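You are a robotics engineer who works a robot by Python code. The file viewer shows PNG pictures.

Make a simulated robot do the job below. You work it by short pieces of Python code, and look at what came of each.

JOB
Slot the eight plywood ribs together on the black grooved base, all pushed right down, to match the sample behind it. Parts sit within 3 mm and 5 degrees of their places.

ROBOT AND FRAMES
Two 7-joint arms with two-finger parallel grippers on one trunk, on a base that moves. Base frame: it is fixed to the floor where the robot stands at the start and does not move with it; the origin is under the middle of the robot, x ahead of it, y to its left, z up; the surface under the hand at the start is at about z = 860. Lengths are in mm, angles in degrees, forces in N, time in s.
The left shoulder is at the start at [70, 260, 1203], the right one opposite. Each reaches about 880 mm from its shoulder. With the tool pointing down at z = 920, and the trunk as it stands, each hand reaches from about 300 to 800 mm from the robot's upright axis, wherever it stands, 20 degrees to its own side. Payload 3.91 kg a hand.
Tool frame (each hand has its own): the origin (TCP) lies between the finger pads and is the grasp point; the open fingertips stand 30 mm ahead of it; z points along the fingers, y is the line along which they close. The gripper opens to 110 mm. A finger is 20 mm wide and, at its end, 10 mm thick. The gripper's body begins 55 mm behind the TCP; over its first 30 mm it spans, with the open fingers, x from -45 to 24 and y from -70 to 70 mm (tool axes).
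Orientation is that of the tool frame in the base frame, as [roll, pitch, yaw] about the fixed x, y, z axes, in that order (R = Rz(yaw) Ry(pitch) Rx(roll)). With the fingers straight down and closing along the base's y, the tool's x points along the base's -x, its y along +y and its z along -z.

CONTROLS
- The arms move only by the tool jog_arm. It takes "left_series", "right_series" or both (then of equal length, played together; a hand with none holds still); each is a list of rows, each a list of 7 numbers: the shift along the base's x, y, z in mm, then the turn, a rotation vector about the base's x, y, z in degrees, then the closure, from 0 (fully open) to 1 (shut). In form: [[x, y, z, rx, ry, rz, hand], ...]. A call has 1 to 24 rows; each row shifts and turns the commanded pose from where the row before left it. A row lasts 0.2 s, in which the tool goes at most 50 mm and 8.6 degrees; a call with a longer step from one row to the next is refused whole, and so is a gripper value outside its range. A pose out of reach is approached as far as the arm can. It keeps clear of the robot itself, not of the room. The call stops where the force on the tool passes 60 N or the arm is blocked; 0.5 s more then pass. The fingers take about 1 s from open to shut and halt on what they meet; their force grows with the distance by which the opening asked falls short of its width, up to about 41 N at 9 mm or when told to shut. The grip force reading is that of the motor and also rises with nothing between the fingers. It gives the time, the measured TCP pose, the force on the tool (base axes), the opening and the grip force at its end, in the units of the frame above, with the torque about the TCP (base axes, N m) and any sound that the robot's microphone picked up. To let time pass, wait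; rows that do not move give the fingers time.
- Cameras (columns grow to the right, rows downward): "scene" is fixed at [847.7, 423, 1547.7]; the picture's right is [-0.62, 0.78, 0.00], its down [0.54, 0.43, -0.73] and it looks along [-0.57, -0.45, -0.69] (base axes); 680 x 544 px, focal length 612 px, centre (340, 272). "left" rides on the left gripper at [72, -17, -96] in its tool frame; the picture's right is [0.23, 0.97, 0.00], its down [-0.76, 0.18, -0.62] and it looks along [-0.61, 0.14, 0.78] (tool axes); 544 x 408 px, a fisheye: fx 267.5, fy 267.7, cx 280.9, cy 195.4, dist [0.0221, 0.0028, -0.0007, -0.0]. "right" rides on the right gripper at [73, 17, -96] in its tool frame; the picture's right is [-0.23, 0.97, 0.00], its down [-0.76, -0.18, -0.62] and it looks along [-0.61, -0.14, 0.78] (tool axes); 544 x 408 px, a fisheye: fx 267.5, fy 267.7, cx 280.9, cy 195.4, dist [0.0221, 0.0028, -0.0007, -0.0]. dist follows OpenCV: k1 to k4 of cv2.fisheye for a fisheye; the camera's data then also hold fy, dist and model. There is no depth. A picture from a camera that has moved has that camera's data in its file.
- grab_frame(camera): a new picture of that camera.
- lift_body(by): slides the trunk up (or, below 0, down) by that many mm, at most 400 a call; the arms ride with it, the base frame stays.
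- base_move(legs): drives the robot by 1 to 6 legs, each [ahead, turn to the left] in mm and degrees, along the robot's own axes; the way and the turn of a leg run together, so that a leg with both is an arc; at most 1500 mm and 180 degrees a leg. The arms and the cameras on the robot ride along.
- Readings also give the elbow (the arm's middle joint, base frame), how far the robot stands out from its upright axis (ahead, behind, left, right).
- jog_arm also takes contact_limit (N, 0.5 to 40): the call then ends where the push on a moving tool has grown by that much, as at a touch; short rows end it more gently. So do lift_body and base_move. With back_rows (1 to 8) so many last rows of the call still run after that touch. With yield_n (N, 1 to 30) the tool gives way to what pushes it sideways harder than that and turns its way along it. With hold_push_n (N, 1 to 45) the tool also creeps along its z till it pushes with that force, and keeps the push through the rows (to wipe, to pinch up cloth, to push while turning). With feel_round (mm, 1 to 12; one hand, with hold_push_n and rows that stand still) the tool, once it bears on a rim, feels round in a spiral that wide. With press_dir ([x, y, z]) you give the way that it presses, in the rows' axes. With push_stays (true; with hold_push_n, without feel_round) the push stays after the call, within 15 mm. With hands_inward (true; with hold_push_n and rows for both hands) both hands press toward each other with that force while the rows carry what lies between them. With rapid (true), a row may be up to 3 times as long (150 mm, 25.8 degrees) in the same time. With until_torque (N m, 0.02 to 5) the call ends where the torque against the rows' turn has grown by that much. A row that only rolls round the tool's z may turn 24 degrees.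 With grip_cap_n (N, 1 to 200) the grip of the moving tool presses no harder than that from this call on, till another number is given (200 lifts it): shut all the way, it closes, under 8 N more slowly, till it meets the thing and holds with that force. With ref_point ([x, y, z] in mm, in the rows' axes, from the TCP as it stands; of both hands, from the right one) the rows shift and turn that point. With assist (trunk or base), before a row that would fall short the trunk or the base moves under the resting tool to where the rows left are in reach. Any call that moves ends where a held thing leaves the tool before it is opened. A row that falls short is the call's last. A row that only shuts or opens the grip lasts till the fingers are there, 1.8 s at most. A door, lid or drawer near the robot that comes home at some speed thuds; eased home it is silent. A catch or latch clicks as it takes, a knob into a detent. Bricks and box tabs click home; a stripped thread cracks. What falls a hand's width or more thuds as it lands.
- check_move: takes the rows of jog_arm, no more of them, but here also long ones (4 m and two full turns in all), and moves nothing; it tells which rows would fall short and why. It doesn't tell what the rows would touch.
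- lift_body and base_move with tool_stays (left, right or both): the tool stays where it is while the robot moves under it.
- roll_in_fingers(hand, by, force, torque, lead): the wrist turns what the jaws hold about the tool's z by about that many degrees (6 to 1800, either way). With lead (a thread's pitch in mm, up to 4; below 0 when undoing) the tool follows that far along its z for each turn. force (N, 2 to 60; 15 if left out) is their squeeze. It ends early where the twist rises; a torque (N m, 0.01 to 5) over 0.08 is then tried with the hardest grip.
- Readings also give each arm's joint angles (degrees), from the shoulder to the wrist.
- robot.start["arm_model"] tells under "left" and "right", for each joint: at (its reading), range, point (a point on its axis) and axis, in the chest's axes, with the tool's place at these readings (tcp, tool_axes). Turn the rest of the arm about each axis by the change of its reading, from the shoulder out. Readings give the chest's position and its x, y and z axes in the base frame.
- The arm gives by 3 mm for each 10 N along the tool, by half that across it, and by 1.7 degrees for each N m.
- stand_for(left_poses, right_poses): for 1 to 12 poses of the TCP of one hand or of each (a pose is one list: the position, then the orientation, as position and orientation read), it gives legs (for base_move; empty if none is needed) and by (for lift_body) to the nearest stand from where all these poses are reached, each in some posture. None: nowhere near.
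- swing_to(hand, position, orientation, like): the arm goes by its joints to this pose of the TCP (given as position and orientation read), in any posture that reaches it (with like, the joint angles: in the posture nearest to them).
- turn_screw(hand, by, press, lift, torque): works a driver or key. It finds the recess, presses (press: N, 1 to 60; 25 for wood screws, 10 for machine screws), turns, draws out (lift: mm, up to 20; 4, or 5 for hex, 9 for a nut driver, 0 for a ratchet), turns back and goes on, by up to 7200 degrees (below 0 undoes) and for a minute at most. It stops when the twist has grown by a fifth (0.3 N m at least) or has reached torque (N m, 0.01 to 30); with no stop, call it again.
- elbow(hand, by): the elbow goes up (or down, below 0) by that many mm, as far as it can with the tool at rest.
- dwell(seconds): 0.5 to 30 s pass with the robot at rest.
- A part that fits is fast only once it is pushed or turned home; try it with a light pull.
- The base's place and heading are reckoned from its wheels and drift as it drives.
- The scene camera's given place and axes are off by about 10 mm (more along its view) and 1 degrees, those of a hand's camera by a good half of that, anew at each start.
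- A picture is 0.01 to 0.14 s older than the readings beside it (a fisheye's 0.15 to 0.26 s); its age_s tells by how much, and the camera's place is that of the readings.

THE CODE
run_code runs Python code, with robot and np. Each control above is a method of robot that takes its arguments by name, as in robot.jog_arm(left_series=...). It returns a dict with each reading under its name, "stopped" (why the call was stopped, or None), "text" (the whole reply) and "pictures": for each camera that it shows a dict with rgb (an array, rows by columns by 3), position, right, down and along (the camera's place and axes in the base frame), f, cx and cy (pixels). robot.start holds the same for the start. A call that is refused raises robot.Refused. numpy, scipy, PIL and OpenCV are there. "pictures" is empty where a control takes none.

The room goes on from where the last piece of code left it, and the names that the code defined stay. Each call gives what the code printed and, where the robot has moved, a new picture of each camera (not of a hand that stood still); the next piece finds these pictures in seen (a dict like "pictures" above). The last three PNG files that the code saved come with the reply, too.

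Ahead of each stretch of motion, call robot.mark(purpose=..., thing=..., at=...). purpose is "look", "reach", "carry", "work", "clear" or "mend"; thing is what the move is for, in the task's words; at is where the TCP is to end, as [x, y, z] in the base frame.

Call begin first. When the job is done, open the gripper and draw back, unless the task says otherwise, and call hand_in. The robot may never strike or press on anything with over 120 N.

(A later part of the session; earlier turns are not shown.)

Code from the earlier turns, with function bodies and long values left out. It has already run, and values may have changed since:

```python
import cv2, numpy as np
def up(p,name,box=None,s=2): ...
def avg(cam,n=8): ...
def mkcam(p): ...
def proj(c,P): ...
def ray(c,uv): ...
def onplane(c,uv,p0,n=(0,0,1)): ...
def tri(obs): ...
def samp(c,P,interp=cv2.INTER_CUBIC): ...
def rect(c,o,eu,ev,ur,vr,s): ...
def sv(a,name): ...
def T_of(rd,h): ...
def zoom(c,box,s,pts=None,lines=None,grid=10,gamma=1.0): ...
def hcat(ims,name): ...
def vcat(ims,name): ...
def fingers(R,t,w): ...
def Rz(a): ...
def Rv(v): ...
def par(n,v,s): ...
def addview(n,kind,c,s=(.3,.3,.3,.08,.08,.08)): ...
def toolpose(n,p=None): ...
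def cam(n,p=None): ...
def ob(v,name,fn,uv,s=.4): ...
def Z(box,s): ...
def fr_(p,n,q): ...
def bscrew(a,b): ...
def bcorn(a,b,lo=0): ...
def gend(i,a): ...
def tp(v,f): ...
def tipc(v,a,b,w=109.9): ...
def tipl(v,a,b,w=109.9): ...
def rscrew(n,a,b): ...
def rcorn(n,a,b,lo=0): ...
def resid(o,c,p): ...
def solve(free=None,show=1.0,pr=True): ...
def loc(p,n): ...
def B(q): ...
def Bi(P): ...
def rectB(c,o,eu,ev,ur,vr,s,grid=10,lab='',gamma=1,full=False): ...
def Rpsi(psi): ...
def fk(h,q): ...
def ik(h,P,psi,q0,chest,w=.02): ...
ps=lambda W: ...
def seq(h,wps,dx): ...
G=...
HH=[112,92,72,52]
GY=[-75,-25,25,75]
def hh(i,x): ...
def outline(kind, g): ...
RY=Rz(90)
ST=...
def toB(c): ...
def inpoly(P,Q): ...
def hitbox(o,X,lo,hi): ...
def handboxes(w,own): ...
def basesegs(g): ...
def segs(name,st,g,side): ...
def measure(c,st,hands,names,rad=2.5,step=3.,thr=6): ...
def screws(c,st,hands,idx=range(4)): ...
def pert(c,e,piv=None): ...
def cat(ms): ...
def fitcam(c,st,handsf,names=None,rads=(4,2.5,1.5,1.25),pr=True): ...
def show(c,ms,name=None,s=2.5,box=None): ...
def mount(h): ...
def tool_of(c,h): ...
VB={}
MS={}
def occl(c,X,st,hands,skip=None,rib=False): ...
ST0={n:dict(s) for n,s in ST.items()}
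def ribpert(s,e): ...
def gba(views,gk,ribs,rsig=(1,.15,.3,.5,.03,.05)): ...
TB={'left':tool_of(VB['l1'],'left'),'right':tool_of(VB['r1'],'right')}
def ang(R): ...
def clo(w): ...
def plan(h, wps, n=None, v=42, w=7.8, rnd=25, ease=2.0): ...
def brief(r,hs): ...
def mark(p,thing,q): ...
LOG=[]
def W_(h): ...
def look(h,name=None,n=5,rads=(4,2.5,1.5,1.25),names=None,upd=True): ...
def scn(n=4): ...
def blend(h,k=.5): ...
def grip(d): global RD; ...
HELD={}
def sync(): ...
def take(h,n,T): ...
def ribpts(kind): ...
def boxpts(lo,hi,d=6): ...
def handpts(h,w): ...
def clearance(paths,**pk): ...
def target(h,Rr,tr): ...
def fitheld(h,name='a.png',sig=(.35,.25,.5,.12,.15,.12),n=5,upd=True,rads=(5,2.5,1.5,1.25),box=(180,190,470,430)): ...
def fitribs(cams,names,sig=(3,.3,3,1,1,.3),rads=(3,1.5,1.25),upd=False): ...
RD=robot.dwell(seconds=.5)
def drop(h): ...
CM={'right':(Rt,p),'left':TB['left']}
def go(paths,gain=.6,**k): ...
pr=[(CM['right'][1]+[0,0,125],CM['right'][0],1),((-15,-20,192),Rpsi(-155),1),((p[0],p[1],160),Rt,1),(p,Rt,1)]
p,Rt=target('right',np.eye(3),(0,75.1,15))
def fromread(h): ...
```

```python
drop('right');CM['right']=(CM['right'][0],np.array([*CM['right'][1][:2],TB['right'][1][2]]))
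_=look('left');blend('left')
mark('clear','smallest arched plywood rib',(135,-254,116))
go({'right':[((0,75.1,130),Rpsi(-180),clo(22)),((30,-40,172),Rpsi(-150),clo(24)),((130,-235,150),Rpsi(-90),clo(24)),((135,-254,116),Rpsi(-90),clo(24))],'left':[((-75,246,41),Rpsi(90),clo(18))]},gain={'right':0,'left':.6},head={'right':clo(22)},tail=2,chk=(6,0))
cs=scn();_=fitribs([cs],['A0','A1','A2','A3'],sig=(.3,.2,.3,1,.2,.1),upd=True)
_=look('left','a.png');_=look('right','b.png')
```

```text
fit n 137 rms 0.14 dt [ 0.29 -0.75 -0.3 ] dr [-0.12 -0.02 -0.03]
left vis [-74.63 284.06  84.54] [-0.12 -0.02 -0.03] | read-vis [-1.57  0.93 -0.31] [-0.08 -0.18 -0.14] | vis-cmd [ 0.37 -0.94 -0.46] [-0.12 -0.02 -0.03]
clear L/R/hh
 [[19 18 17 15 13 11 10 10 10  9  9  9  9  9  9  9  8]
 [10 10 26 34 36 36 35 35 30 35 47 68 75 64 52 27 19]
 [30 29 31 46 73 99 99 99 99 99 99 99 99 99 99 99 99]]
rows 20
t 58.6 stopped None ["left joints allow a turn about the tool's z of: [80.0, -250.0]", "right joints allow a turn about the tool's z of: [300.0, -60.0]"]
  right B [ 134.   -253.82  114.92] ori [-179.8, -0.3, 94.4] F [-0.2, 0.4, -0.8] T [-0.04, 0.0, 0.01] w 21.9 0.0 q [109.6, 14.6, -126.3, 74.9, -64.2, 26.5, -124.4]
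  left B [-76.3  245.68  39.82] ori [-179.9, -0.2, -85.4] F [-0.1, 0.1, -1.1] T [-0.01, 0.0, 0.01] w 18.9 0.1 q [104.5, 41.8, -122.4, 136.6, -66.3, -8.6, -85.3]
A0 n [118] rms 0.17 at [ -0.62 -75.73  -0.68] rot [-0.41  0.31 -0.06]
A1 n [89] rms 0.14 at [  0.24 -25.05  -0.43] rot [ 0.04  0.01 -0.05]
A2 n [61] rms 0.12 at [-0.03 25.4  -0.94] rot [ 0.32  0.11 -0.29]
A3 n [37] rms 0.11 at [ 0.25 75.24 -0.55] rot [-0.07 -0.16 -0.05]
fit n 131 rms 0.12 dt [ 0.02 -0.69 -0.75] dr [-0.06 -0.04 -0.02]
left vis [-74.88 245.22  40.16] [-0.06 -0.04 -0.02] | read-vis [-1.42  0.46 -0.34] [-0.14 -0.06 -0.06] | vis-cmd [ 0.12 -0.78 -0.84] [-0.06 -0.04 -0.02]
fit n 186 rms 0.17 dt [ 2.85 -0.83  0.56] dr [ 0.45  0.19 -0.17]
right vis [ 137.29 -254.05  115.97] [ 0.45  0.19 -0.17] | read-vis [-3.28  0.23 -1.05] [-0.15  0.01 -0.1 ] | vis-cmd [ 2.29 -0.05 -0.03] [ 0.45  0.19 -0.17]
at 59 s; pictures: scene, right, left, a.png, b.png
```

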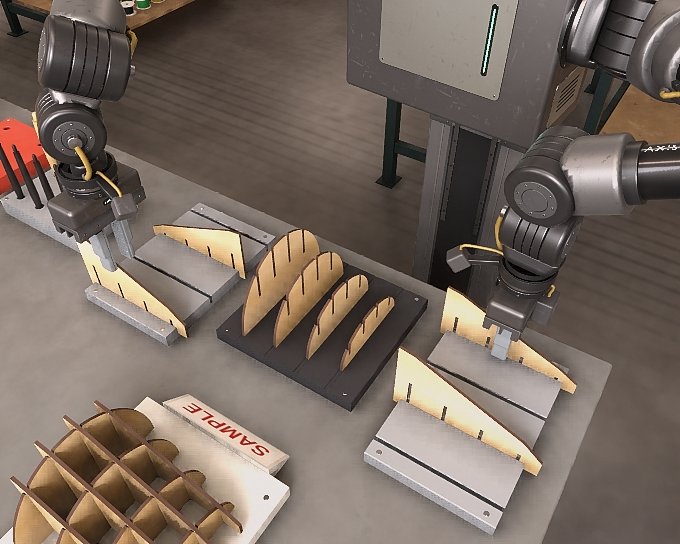

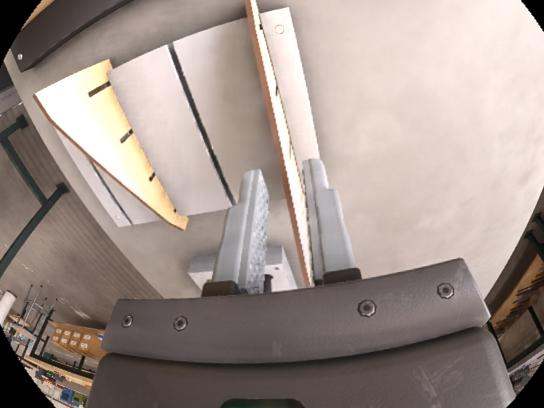

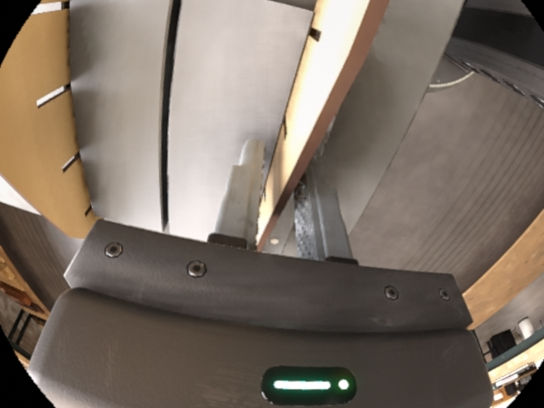

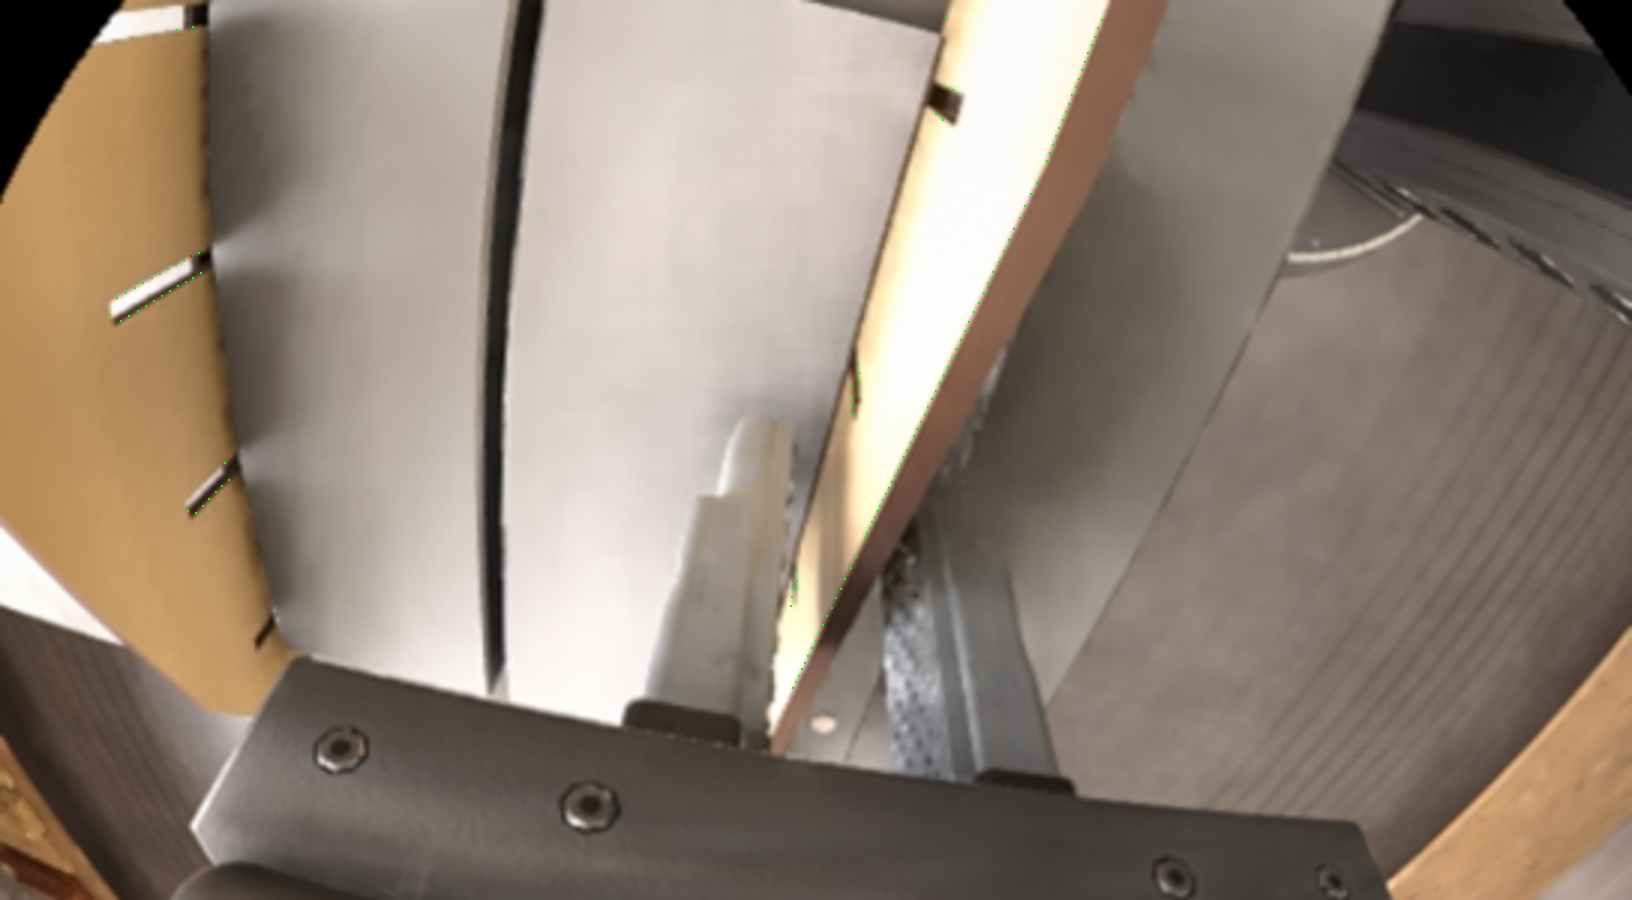

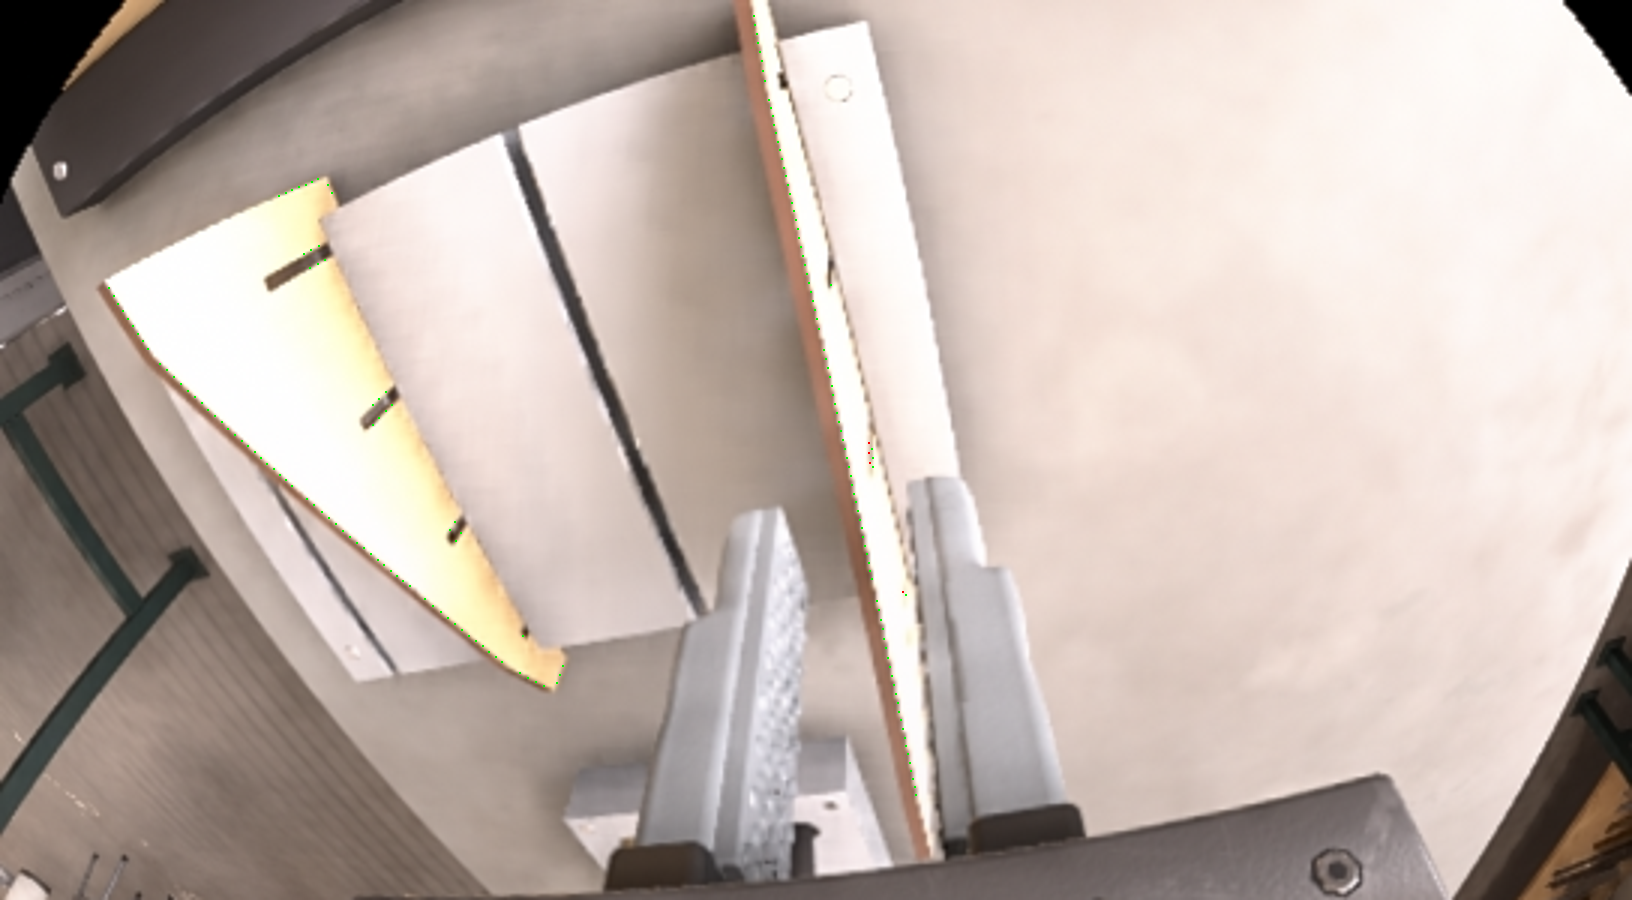

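```python
def still(ms):
    out=[]
    for m in ms:
        if m['name'] in('scr','base'): out.append(m);continue
        Sg=segs(m['name'],ST,G,m['side']);X=Sg[m['I'],0]+m['T'][:,None]*(Sg[m['I'],1]-Sg[m['I'],0])
        if np.abs(X-m['X']).max()<3: out.append(m)
    return out
views=[]
for i,l in enumerate(LOG):
    ms=still(l['ms'])
    if sum(len(m['X']) for m in ms if m['name'][0]=='A')>80: VB[i]=l['c'];MS[i]=ms;views.append(i)
hands=[(*TB[h],W_(h)) for h in TB]
VB['s']=cs;MS['s']=measure(cs,ST,hands,['A0','A1','A2','A3'],1.5,step=2)+still(MS['s1']);views.append('s')
for i in range(4): n=f'A{i}';ST0[n]=dict(ST[n],R=np.round(ST[n]['R']),t=np.array([0,GY[i],-.5]))
gba(views,['t','gw','gz','sw','da','dh','sb'],['A0','A1','A2','A3'],rsig=(.4,.15,.3,.6,.1,.08))
SC=VB['s']
for i in range(4): s=ST[f'A{i}'];print(i,s['t'],ang(s['R']@np.round(s['R']).T),'top',s['t']+s['R']@[0,0,HH[i]])
```

```text
{'t': np.float64(3.66), 'gw': np.float64(4.32), 'gz': np.float64(-0.13), 'sw': np.float64(4.4), 'da': np.float64(0.54), 'dh': np.float64(-0.37), 'sb': np.float64(0.22)}
A0 [ 0.31  0.13  0.07 -0.04  0.02 -0.05]
A1 [ 0.39 -0.05  0.12 -0.01  0.01 -0.03]
A2 [-0.11 -0.15 -0.07  0.16 -0.04 -0.  ]
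A3 [-0.05  0.03 -0.03 -0.23 -0.    0.  ]
16 [-0.2  -0.16  0.1   0.04 -0.04 -0.02]
18 [-0.24 -0.19  0.17  0.04 -0.06 -0.02]
19 [-0.25 -0.19  0.25  0.04 -0.08 -0.03]
22 [ 0.11  0.33  0.56 -0.07 -0.04  0.1 ]
24 [-0.14  0.58  0.74 -0.12 -0.17  0.17]
28 [ 0.07  0.53  0.41 -0.12 -0.02  0.12]
29 [-0.05  0.55  0.51 -0.14 -0.1   0.14]
s [ 0.05 -0.98  0.66  0.06 -0.02 -0.03]
0 [  0.31 -74.87  -0.43] [-0.04  0.02 -0.05] top [  0.35 -74.79 111.57]
1 [  0.39 -25.05  -0.38] [-0.01  0.01 -0.03] top [  0.4  -25.03  91.62]
2 [ 0.11 25.15 -0.57] [-0.16  0.04 -0.  ] top [ 0.16 25.35 71.43]
3 [-0.05 75.03 -0.53] [-0.23 -0.    0.  ] top [-0.05 75.24 51.47]
at 59 s; pictures: none, as the robot has not moved
```

```python
take('left','UoL',TB['left']);blend('right')
mark('carry','low wedge plywood rib',TB['left'][1]+[0,0,20])
go({'left':[(CM['left'][1]+[0,0,20],CM['left'][0],1)],'right':[((135,-254,50),Rpsi(-90),clo(18))]},gain={'left':0,'right':.7},head={'left':1},tail=2,chk=(6,0),v=11)
c,cs=fitheld('left',sig=(1,.3,3,.15,1,.15),box=(400,240,620,450));print(HELD['left'][2],ang(HELD['left'][1]@np.round(HELD['left'][1]).T))
_=look('right')
```

```text
held UoL [-4.93  0.   53.12] [-0.03 -0.06 -0.02]
clear L/R/hh
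 [[71 71 72 73 74 76 77 77]
 [16 11  9  9  9  8  8  8]
 [99 99 99 99 99 99 99 99]]
rows 11
t 61.2 stopped None ["left joints allow a turn about the tool's z of: [80.0, -250.0]", "right joints allow a turn about the tool's z of: [310.0, -60.0]"]
  left B [-76.63 246.61  59.32] ori [-179.9, -0.2, -85.4] F [0.2, -0.8, 0.2] T [0.0, -0.01, -0.02] w 3.0 40.8 q [107.5, 42.2, -121.2, 138.1, -67.3, -5.4, -83.9]
  right B [ 132.32 -253.58   49.22] ori [179.9, 0.2, 94.8] F [-0.2, -1.1, -0.6] T [0.01, -0.03, 0.01] w 19.0 0.0 q [102.9, 14.2, -127.4, 73.9, -60.2, 21.0, -123.9]
n [ 48 113 143] rms [np.float64(0.35), np.float64(0.13), np.float64(0.31)] tool-cmd [ 0.14 -0.61 -1.27 -0.12 -0.25  0.05] inhand d [ 0.93 -0.02 -0.19  0.22 -0.43 -0.05] read-vis [-1.76  1.21 -0.4 ] [-0.08  0.15 -0.12]
 RIB UoL at [-74.42 249.67   6.83] rot [ 0.36 -0.46  0.09]  tool [-74.86 245.39  59.73]
[-4.39 -0.21 52.89] [ 0.22 -0.48 -0.05]
fit n 222 rms 0.13 dt [-0.55  0.6  -0.08] dr [-0.12 -0.1   0.12]
right vis [ 134.78 -253.64   50.06] [-0.12 -0.1   0.12] | read-vis [-2.46  0.06 -0.84] [-0.08 -0.    0.  ] | vis-cmd [-0.22  0.36  0.06] [-0.12 -0.1   0.12]
at 61 s; pictures: scene, right, left, a.png
```

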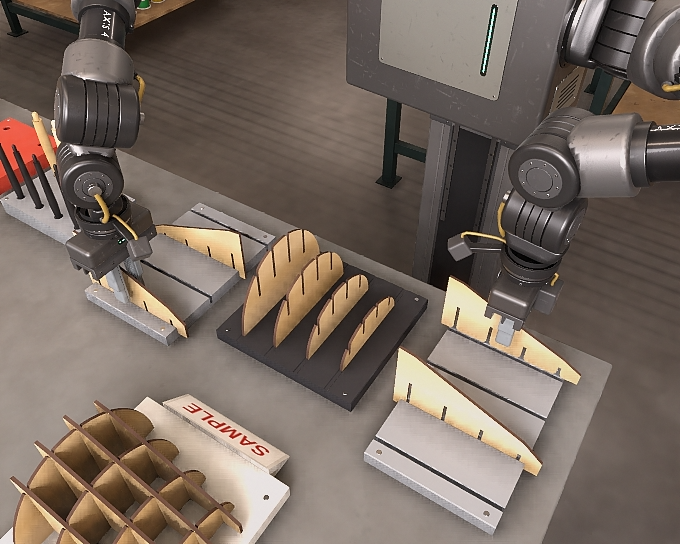

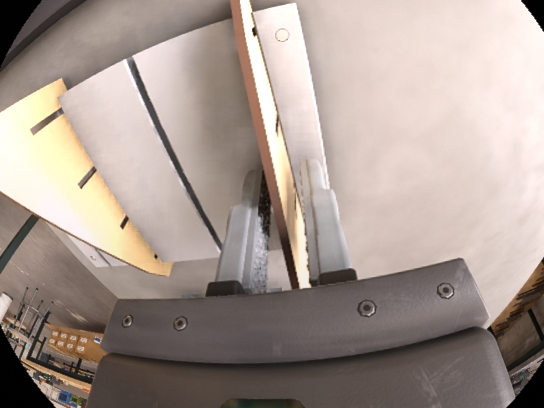

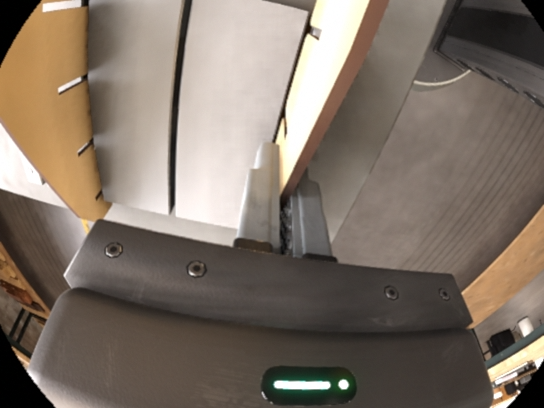

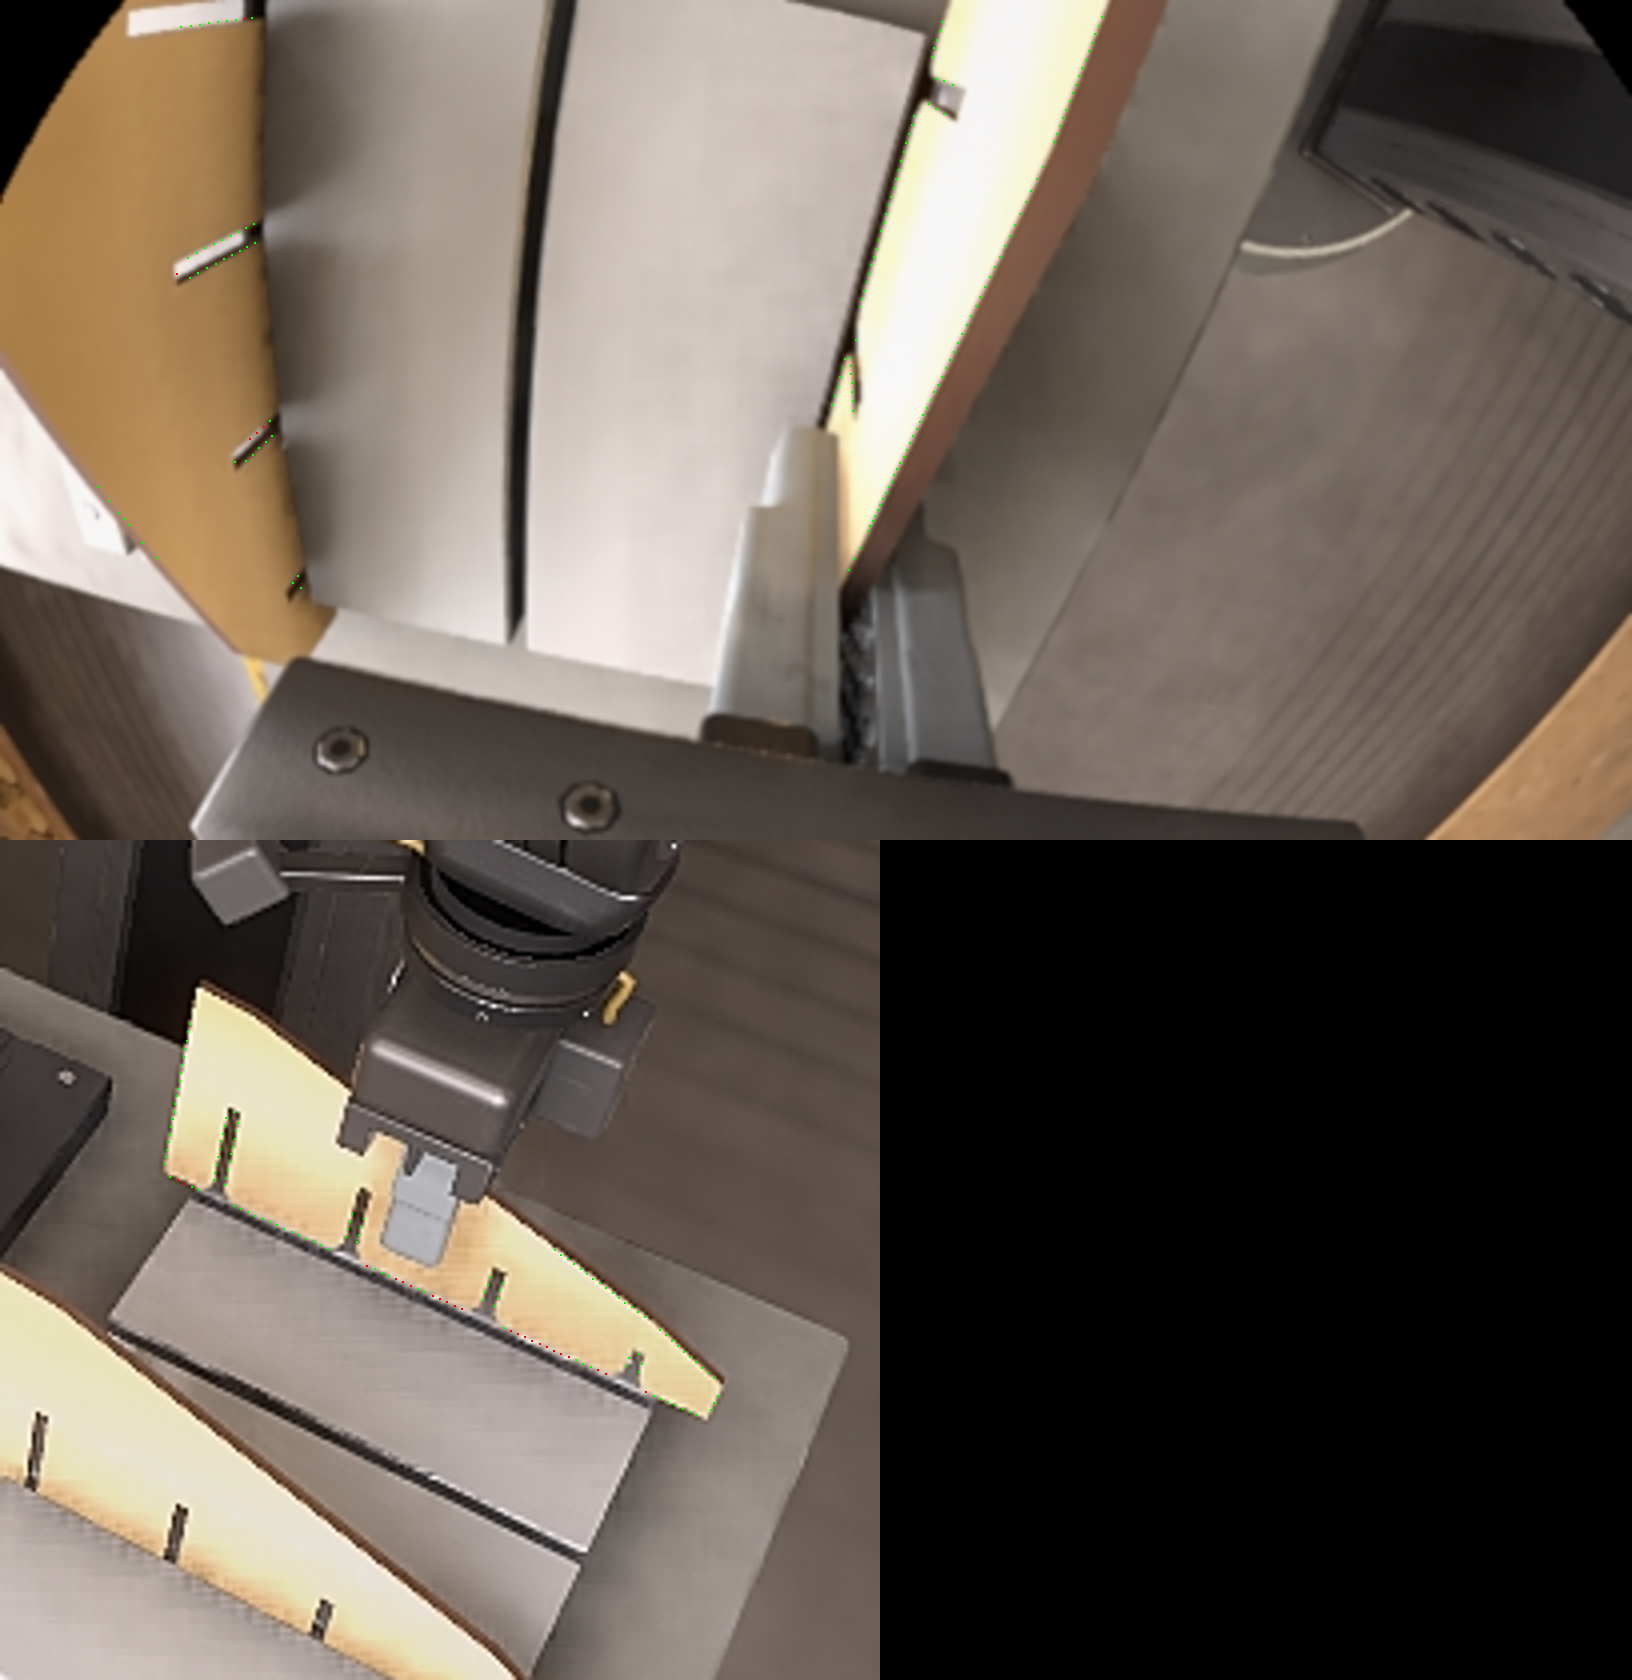

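```python
n_,R_h,t_h=HELD['left'];HELD['left']=(n_,Rv([.18,-.1,-.05])@np.round(R_h),np.array([-4.8,-.17,53.0]))
p,Rt=target('left',RY,(-53.8,0,100))
mark('carry','low wedge plywood rib',p)
go({'left':[((-62,190,125),Rt,1),(p+[0,45,16],Rt,1),(p+[0,0,14],Rt,1),(p,Rt,1)]},gain=.4,tail=2,chk=(3,0),v=36,rnd=35)
c,cs=fitheld('left',sig=(.5,.3,1,.15,.3,.15),box=(200,140,490,400));print(HELD['left'][2],ang(HELD['left'][1]@np.round(HELD['left'][1]).T))
```

```text
clear L/R/hh
 [[74 58 43 38 41 35 31 31 18 14  7]
 [ 8  8  8  8  8  8  8  8  8  8  8]
 [99 99 99 99 99 99 99 99 99 99 99]]
rows 13
t 63.9 stopped None ["left joints allow a turn about the tool's z of: [110.0, -230.0]"]
  left B [-55.85  -3.72 152.42] ori [179.8, -0.3, -85.4] F [-0.4, 0.0, 0.0] T [0.03, -0.01, 0.0] w 3.0 41.1 q [115.9, 4.1, -107.4, 115.9, -64.6, 16.7, -63.6]
n [193  92 143] rms [np.float64(0.26), np.float64(0.15), np.float64(0.28)] tool-cmd [-0.08 -1.11  0.47 -0.22  0.05  0.16] inhand d [-0.07  0.18  1.16  0.08 -0.09 -0.04] read-vis [-1.96  2.1  -1.06] [ 0.02 -0.03 -0.19]
 RIB UoL at [-54.05  -1.17  99.3 ] rot [-0.13 -0.03  0.2 ]  tool [-53.89  -5.82 153.48]
[-4.95 -0.07 54.15] [ 0.26 -0.19 -0.09]
at 64 s; pictures: scene, left, a.png
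```

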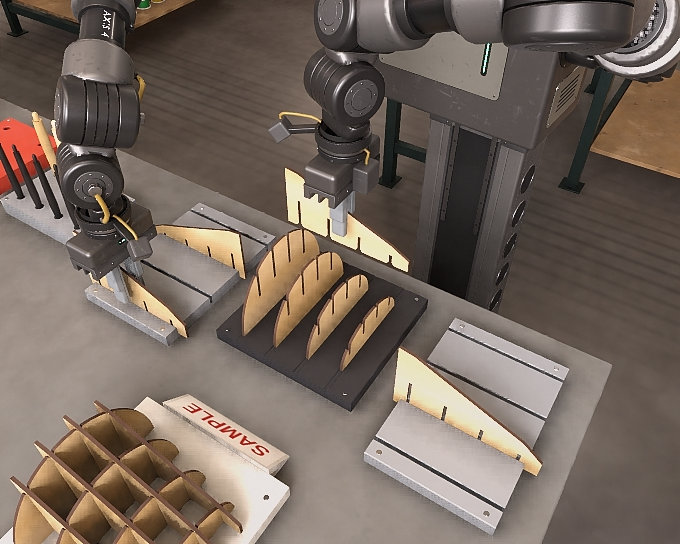

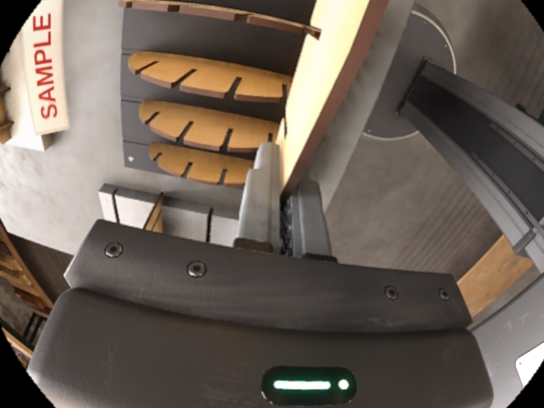

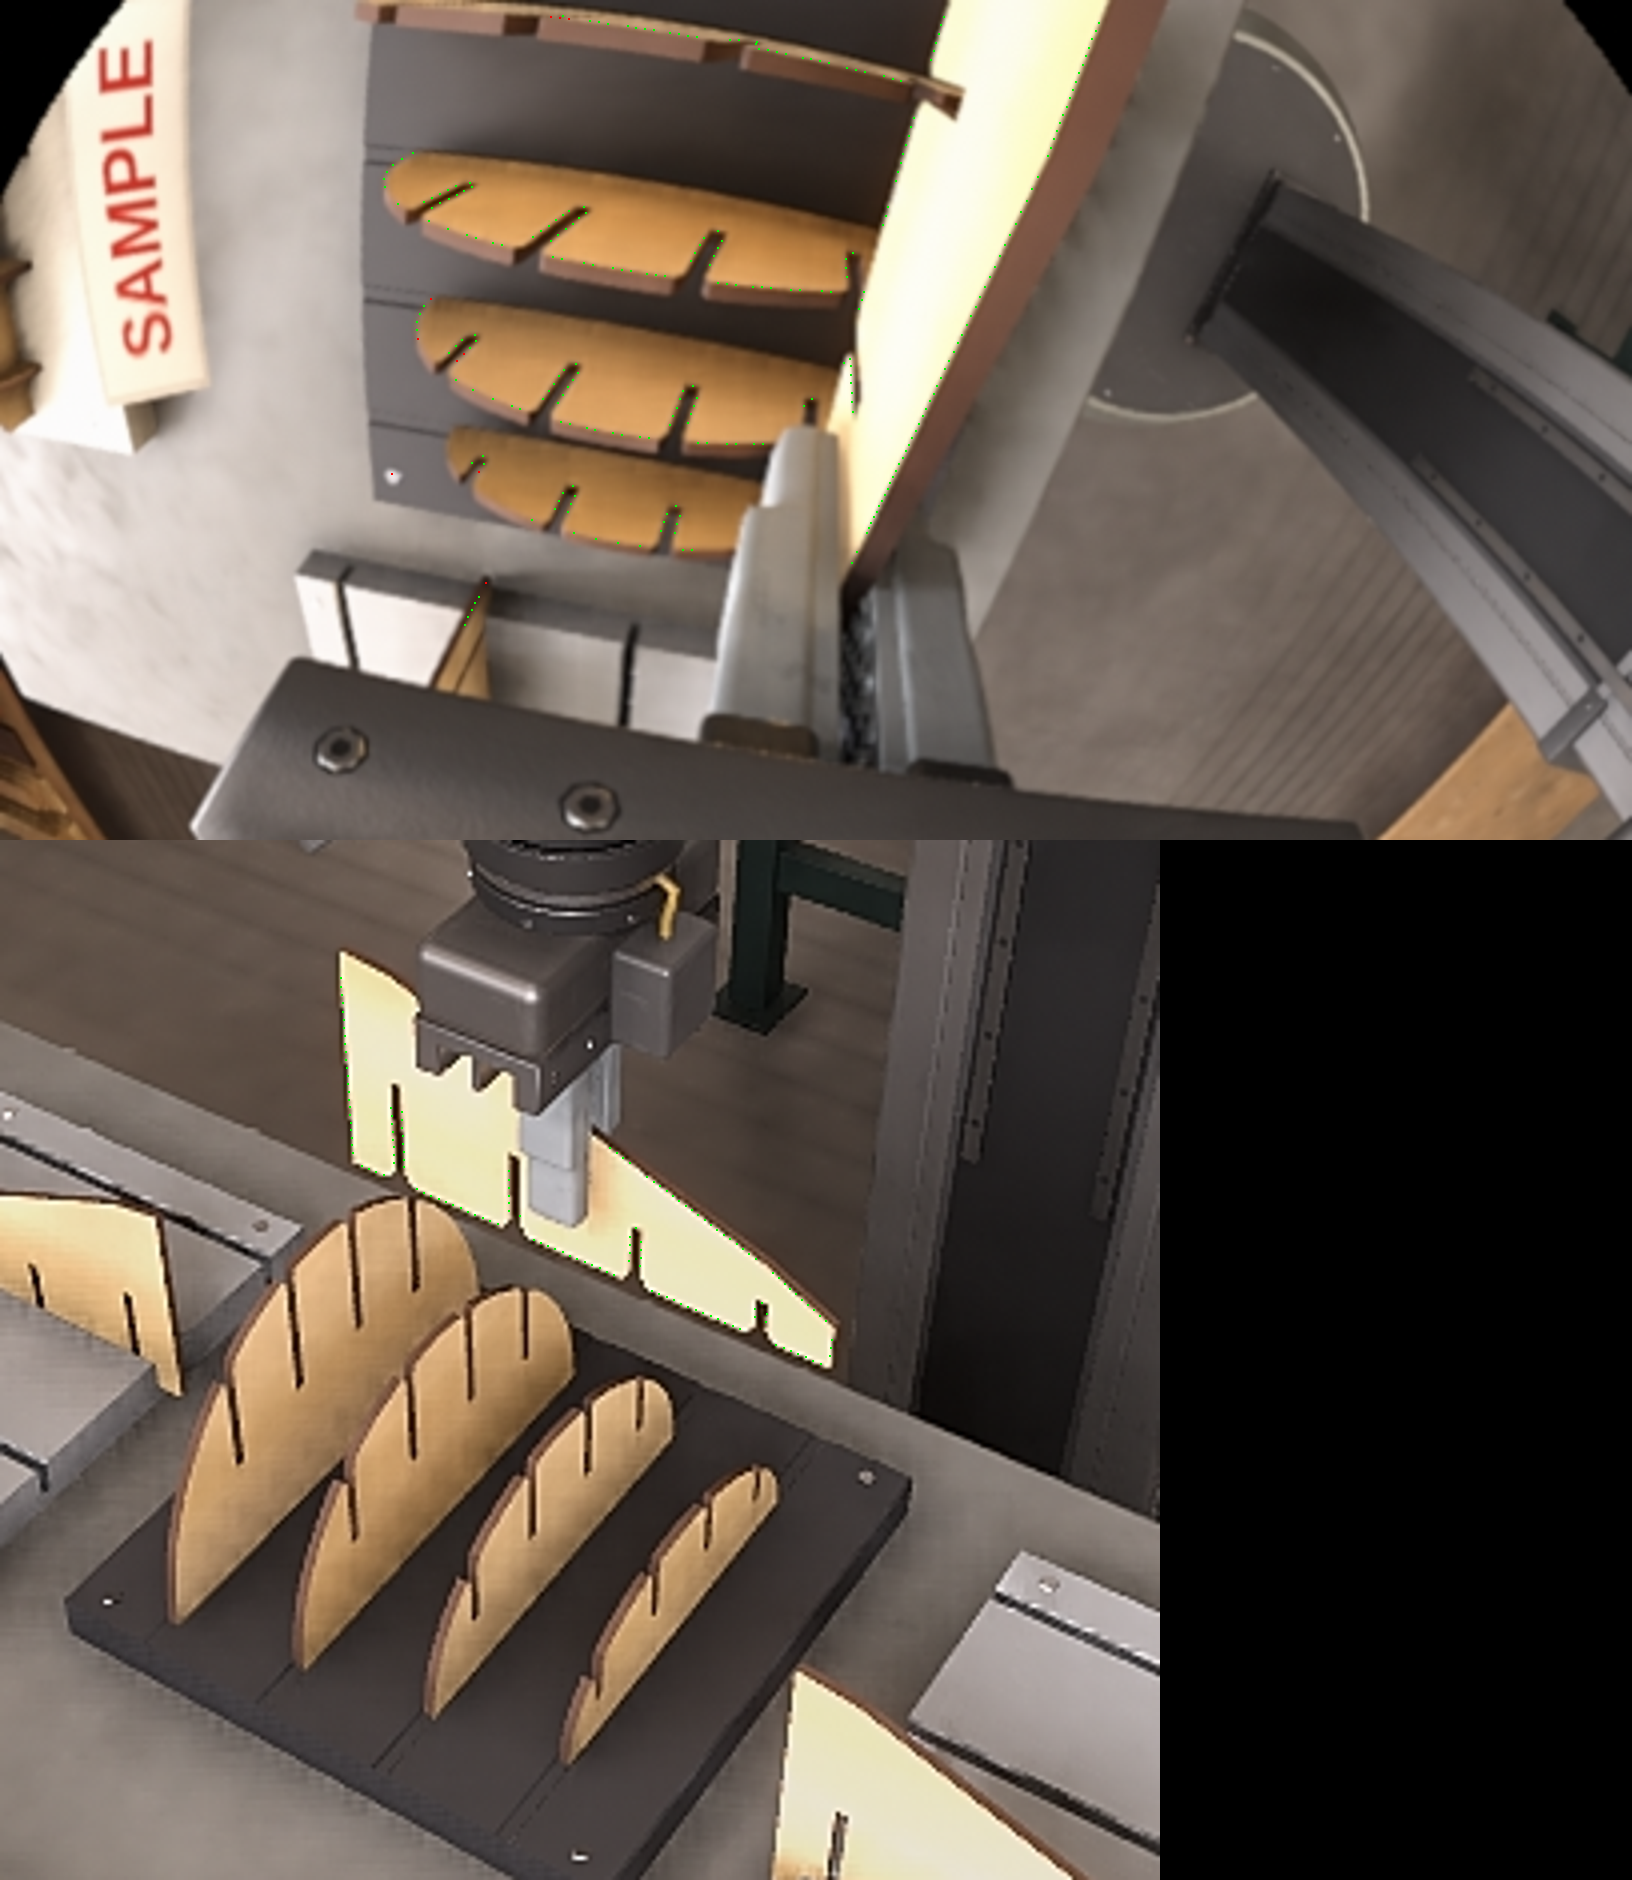

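```python
p,Rt=target('left',RY,(-53.8,0.1,95))
mark('work','low wedge plywood rib',p-[0,0,95])
go({'left':[(p,Rt,1),(p-[0,0,101],Rt,1)]},gain=.6,tail=2,v=5.5,rnd=.3,kw=dict(contact_limit=14))
fromread('left')
c,cs=fitheld('left',rads=(6,4,2.5,1.5,1.25),sig=(1,.3,1.5,.15,.5,.15),box=(200,140,490,400));print(HELD['left'][2],ang(HELD['left'][1]@np.round(HELD['left'][1]).T))
```

```text
rows 24
t 69.1 stopped stopped in row 23 (left hand): the force on the tool changed by as much as was asked; the commanded pose now lies on the row's line, as far along as the tool got ["left joints allow a turn about the tool's z of: [110.0, -240.0]", "stopped in row 23 (left hand): the force on the tool changed by as much as was asked; the commanded pose now lies on the row's line, as far along as the tool got"]
  left B [-56.11  -3.2   53.42] ori [179.7, -0.3, -85.4] F [0.1, -0.6, 1.1] T [0.07, 0.01, 0.0] w 3.0 41.1 q [104.1, 1.8, -114.2, 113.2, -62.5, 4.0, -65.9]
n [302  48  36] rms [np.float64(0.28), np.float64(0.18), np.float64(0.22)] tool-cmd [ 0.63  1.1  -0.3  -0.3  -0.11 -0.01] inhand d [ 0.56 -0.13 -1.35 -0.02 -0.47 -0.01] read-vis [-3.11  0.37 -0.4 ] [0.19 0.15 0.03]
 RIB UoL at [-52.95   0.82   1.03] rot [ 0.17 -0.09 -0.  ]  tool [-53.    -3.57  53.83]
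[-4.84 -0.18 52.76] [ 0.24 -0.66 -0.1 ]
at 69 s; pictures: scene, left, a.png
```

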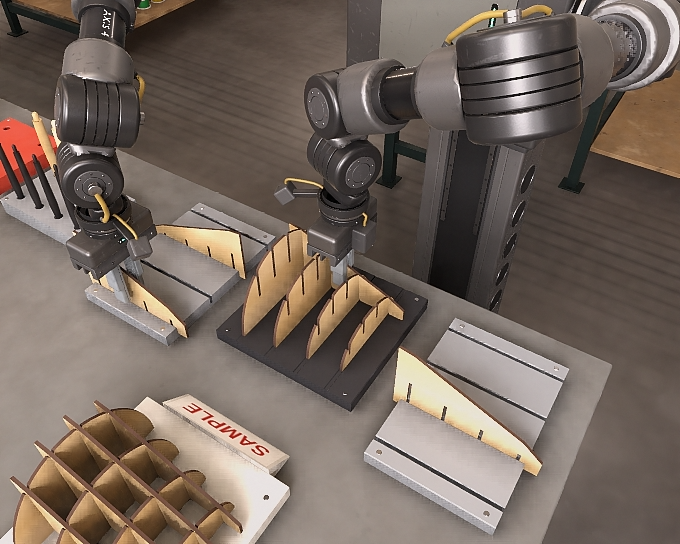

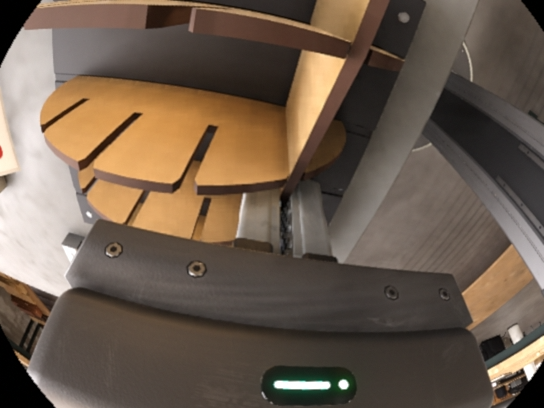

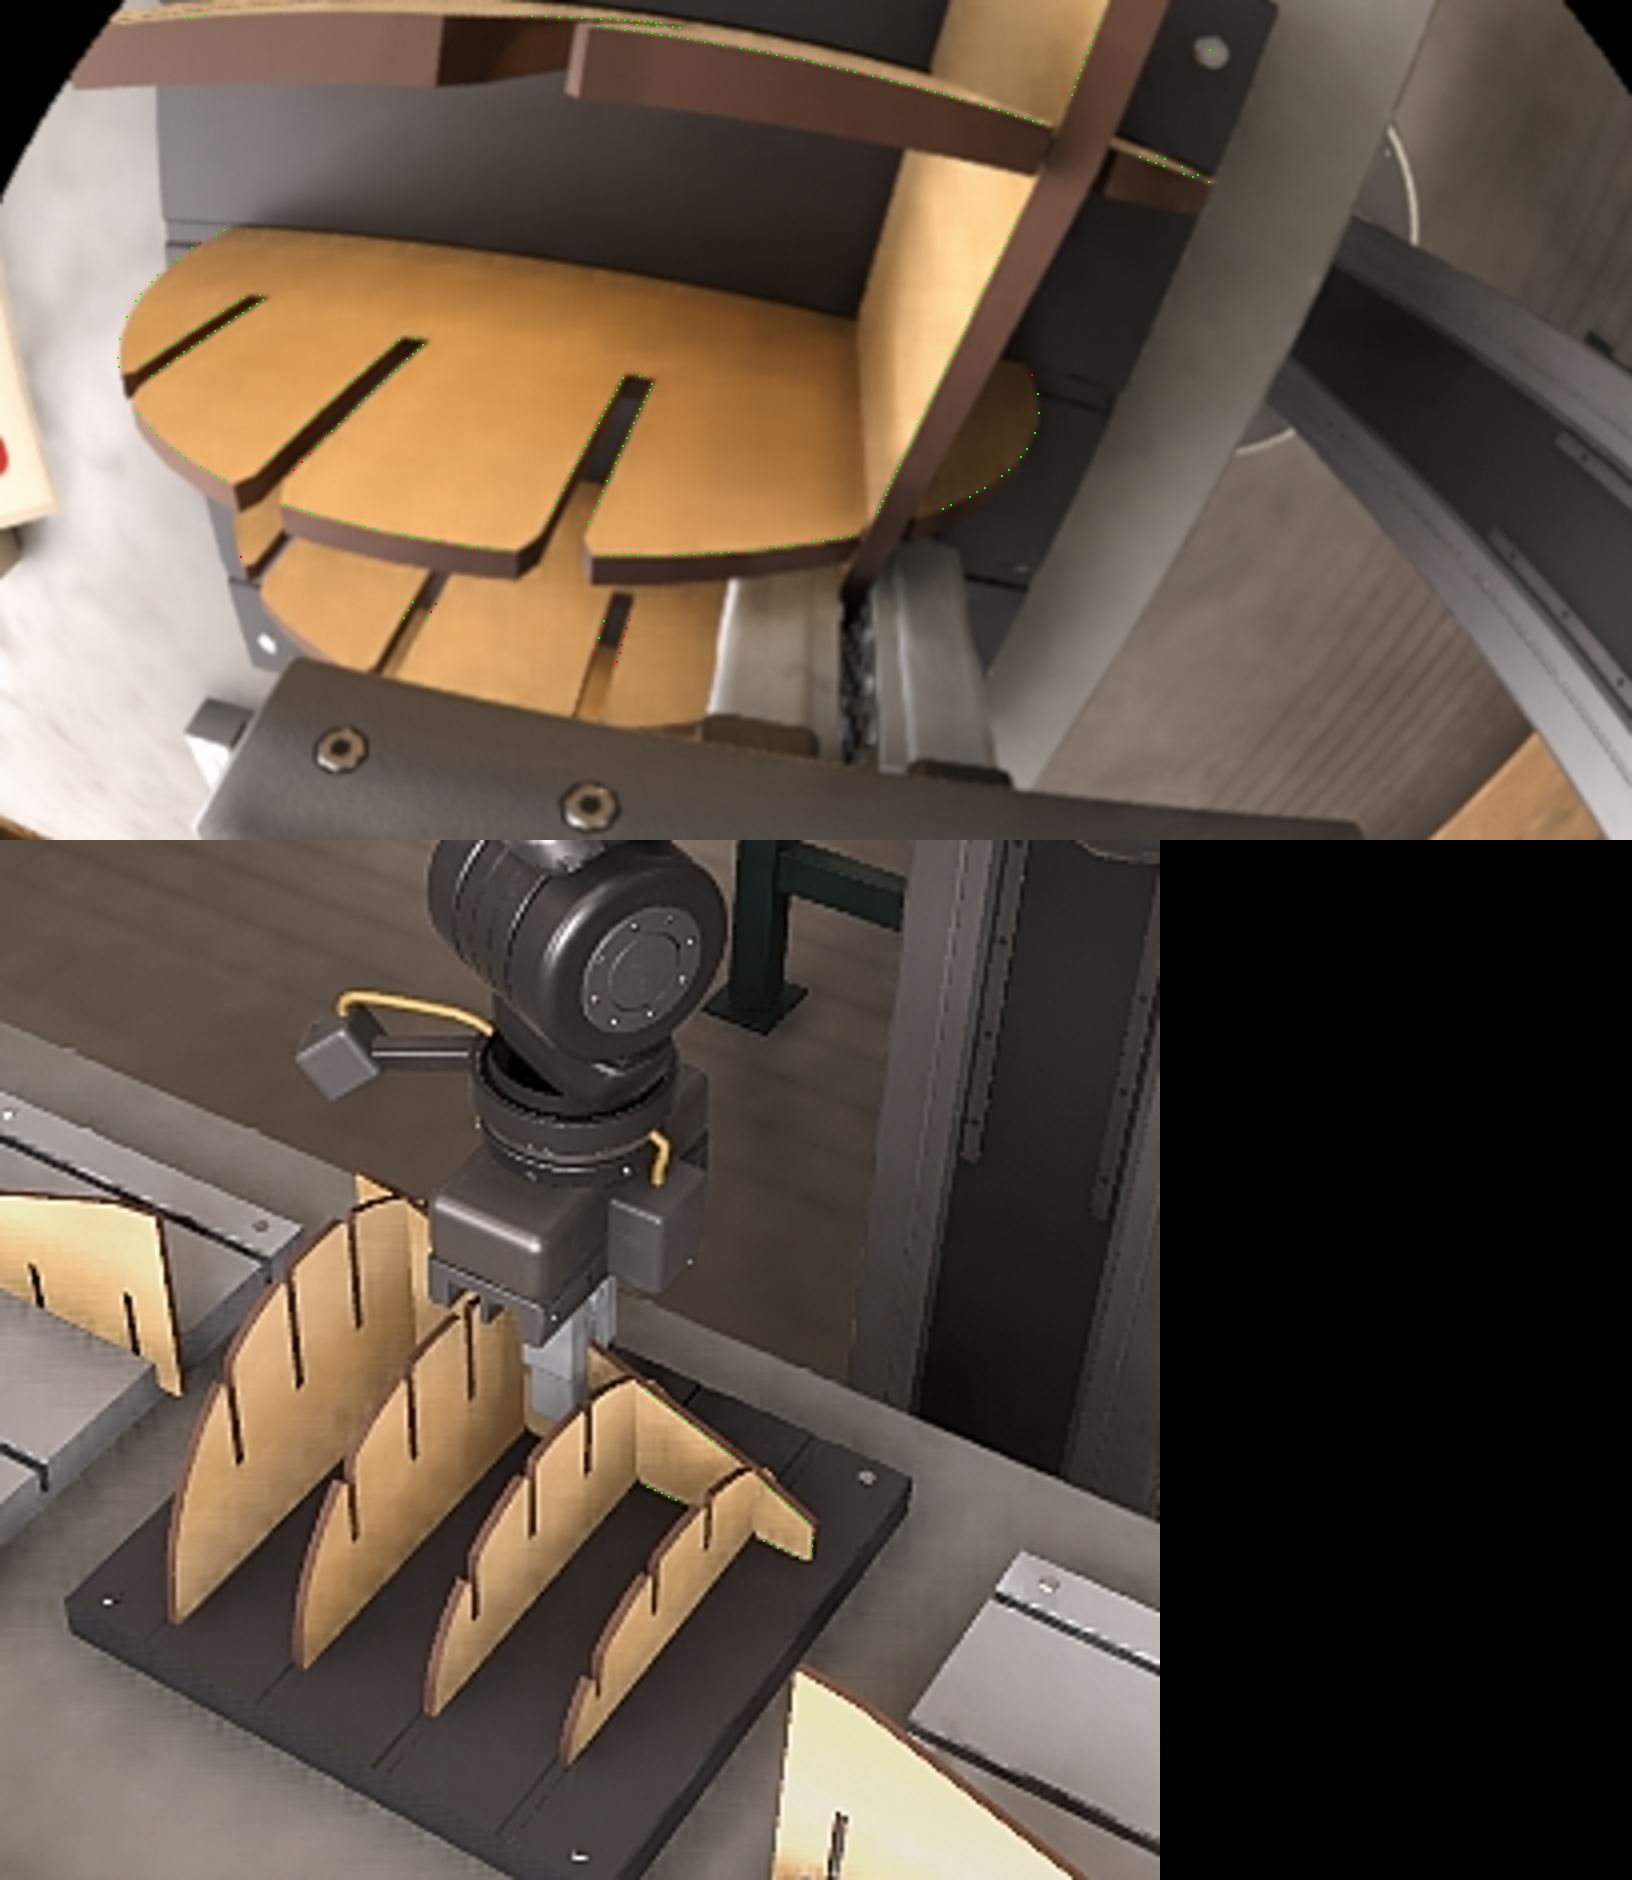

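```python
drop('left');ST['UoL'].update(R=RY.copy(),t=np.array([-53.7,.2,.6]))
CM['left']=(CM['left'][0],np.array([*CM['left'][1][:2],TB['left'][1][2]]));take('right','UiR',TB['right'])
mark('clear','low wedge plywood rib',(65,246,116))
go({'left':[(CM['left'][1]+[0,0,85],Rpsi(90),clo(18)),((58,215,150),Rpsi(90),clo(24)),((65,246,116),Rpsi(90),clo(24))],'right':[(CM['right'][1]+[0,0,20],CM['right'][0],1)]},gain=0,head={'left':clo(18),'right':1},tail=2,chk=(6,0),v=36)
c,cs=fitheld('right',sig=(1,.3,3,.15,1,.15),box=(50,180,300,380),upd=False)
_=look('left')
```

```text
held UiR [ 3.34  0.   63.27] [-0.12  0.12  0.11]
clear L/R/hh
 [[ 8  8 10 25 40 48 59 33 22 22 26 20 19]
 [40 40 40 40 40 40 40 40 40 40 40 40 40]
 [99 99 99 99 99 99 99 99 99 99 99 99 99]]
rows 16
t 72.7 stopped None ["left joints allow a turn about the tool's z of: [70.0, -280.0]", "right joints allow a turn about the tool's z of: [300.0, -60.0]"]
  left B [ 63.59 248.39 115.92] ori [-179.9, 0.0, -85.6] F [-0.5, -0.5, -0.7] T [-0.01, -0.01, -0.01] w 24.1 0.1 q [115.2, 36.5, -124.1, 108.1, -66.4, 13.5, -107.0]
  right B [ 133.11 -253.75   68.32] ori [179.9, 0.2, 94.8] F [0.5, -0.1, -0.6] T [-0.04, 0.0, 0.01] w 3.0 41.0 q [105.0, 14.5, -126.9, 74.6, -61.5, 22.3, -124.0]
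n [107  74  90] rms [np.float64(0.1), np.float64(0.17), np.float64(0.13)] tool-cmd [ 0.4   0.17  0.63 -0.14 -0.09  0.21] inhand d [ 0.16 -0.18  0.1  -0.    0.39 -0.12] read-vis [-2.29  0.09 -2.31] [-0.06 -0.01 -0.08]
 RIB UiR at [ 135.3  -250.05    7.27] rot [ 0.37 -0.09  0.33]  tool [ 135.4  -253.83   70.63]
fit n 75 rms 0.06 dt [-0.19  0.65  0.23] dr [-0.02  0.04 -0.17]
left vis [ 64.97 246.67 116.21] [-0.02  0.04 -0.17] | read-vis [-1.38  1.72 -0.29] [ 0.02 -0.14 -0.1 ] | vis-cmd [-0.03  0.67  0.21] [-0.02  0.04 -0.17]
at 73 s; pictures: scene, right, left, a.png
```

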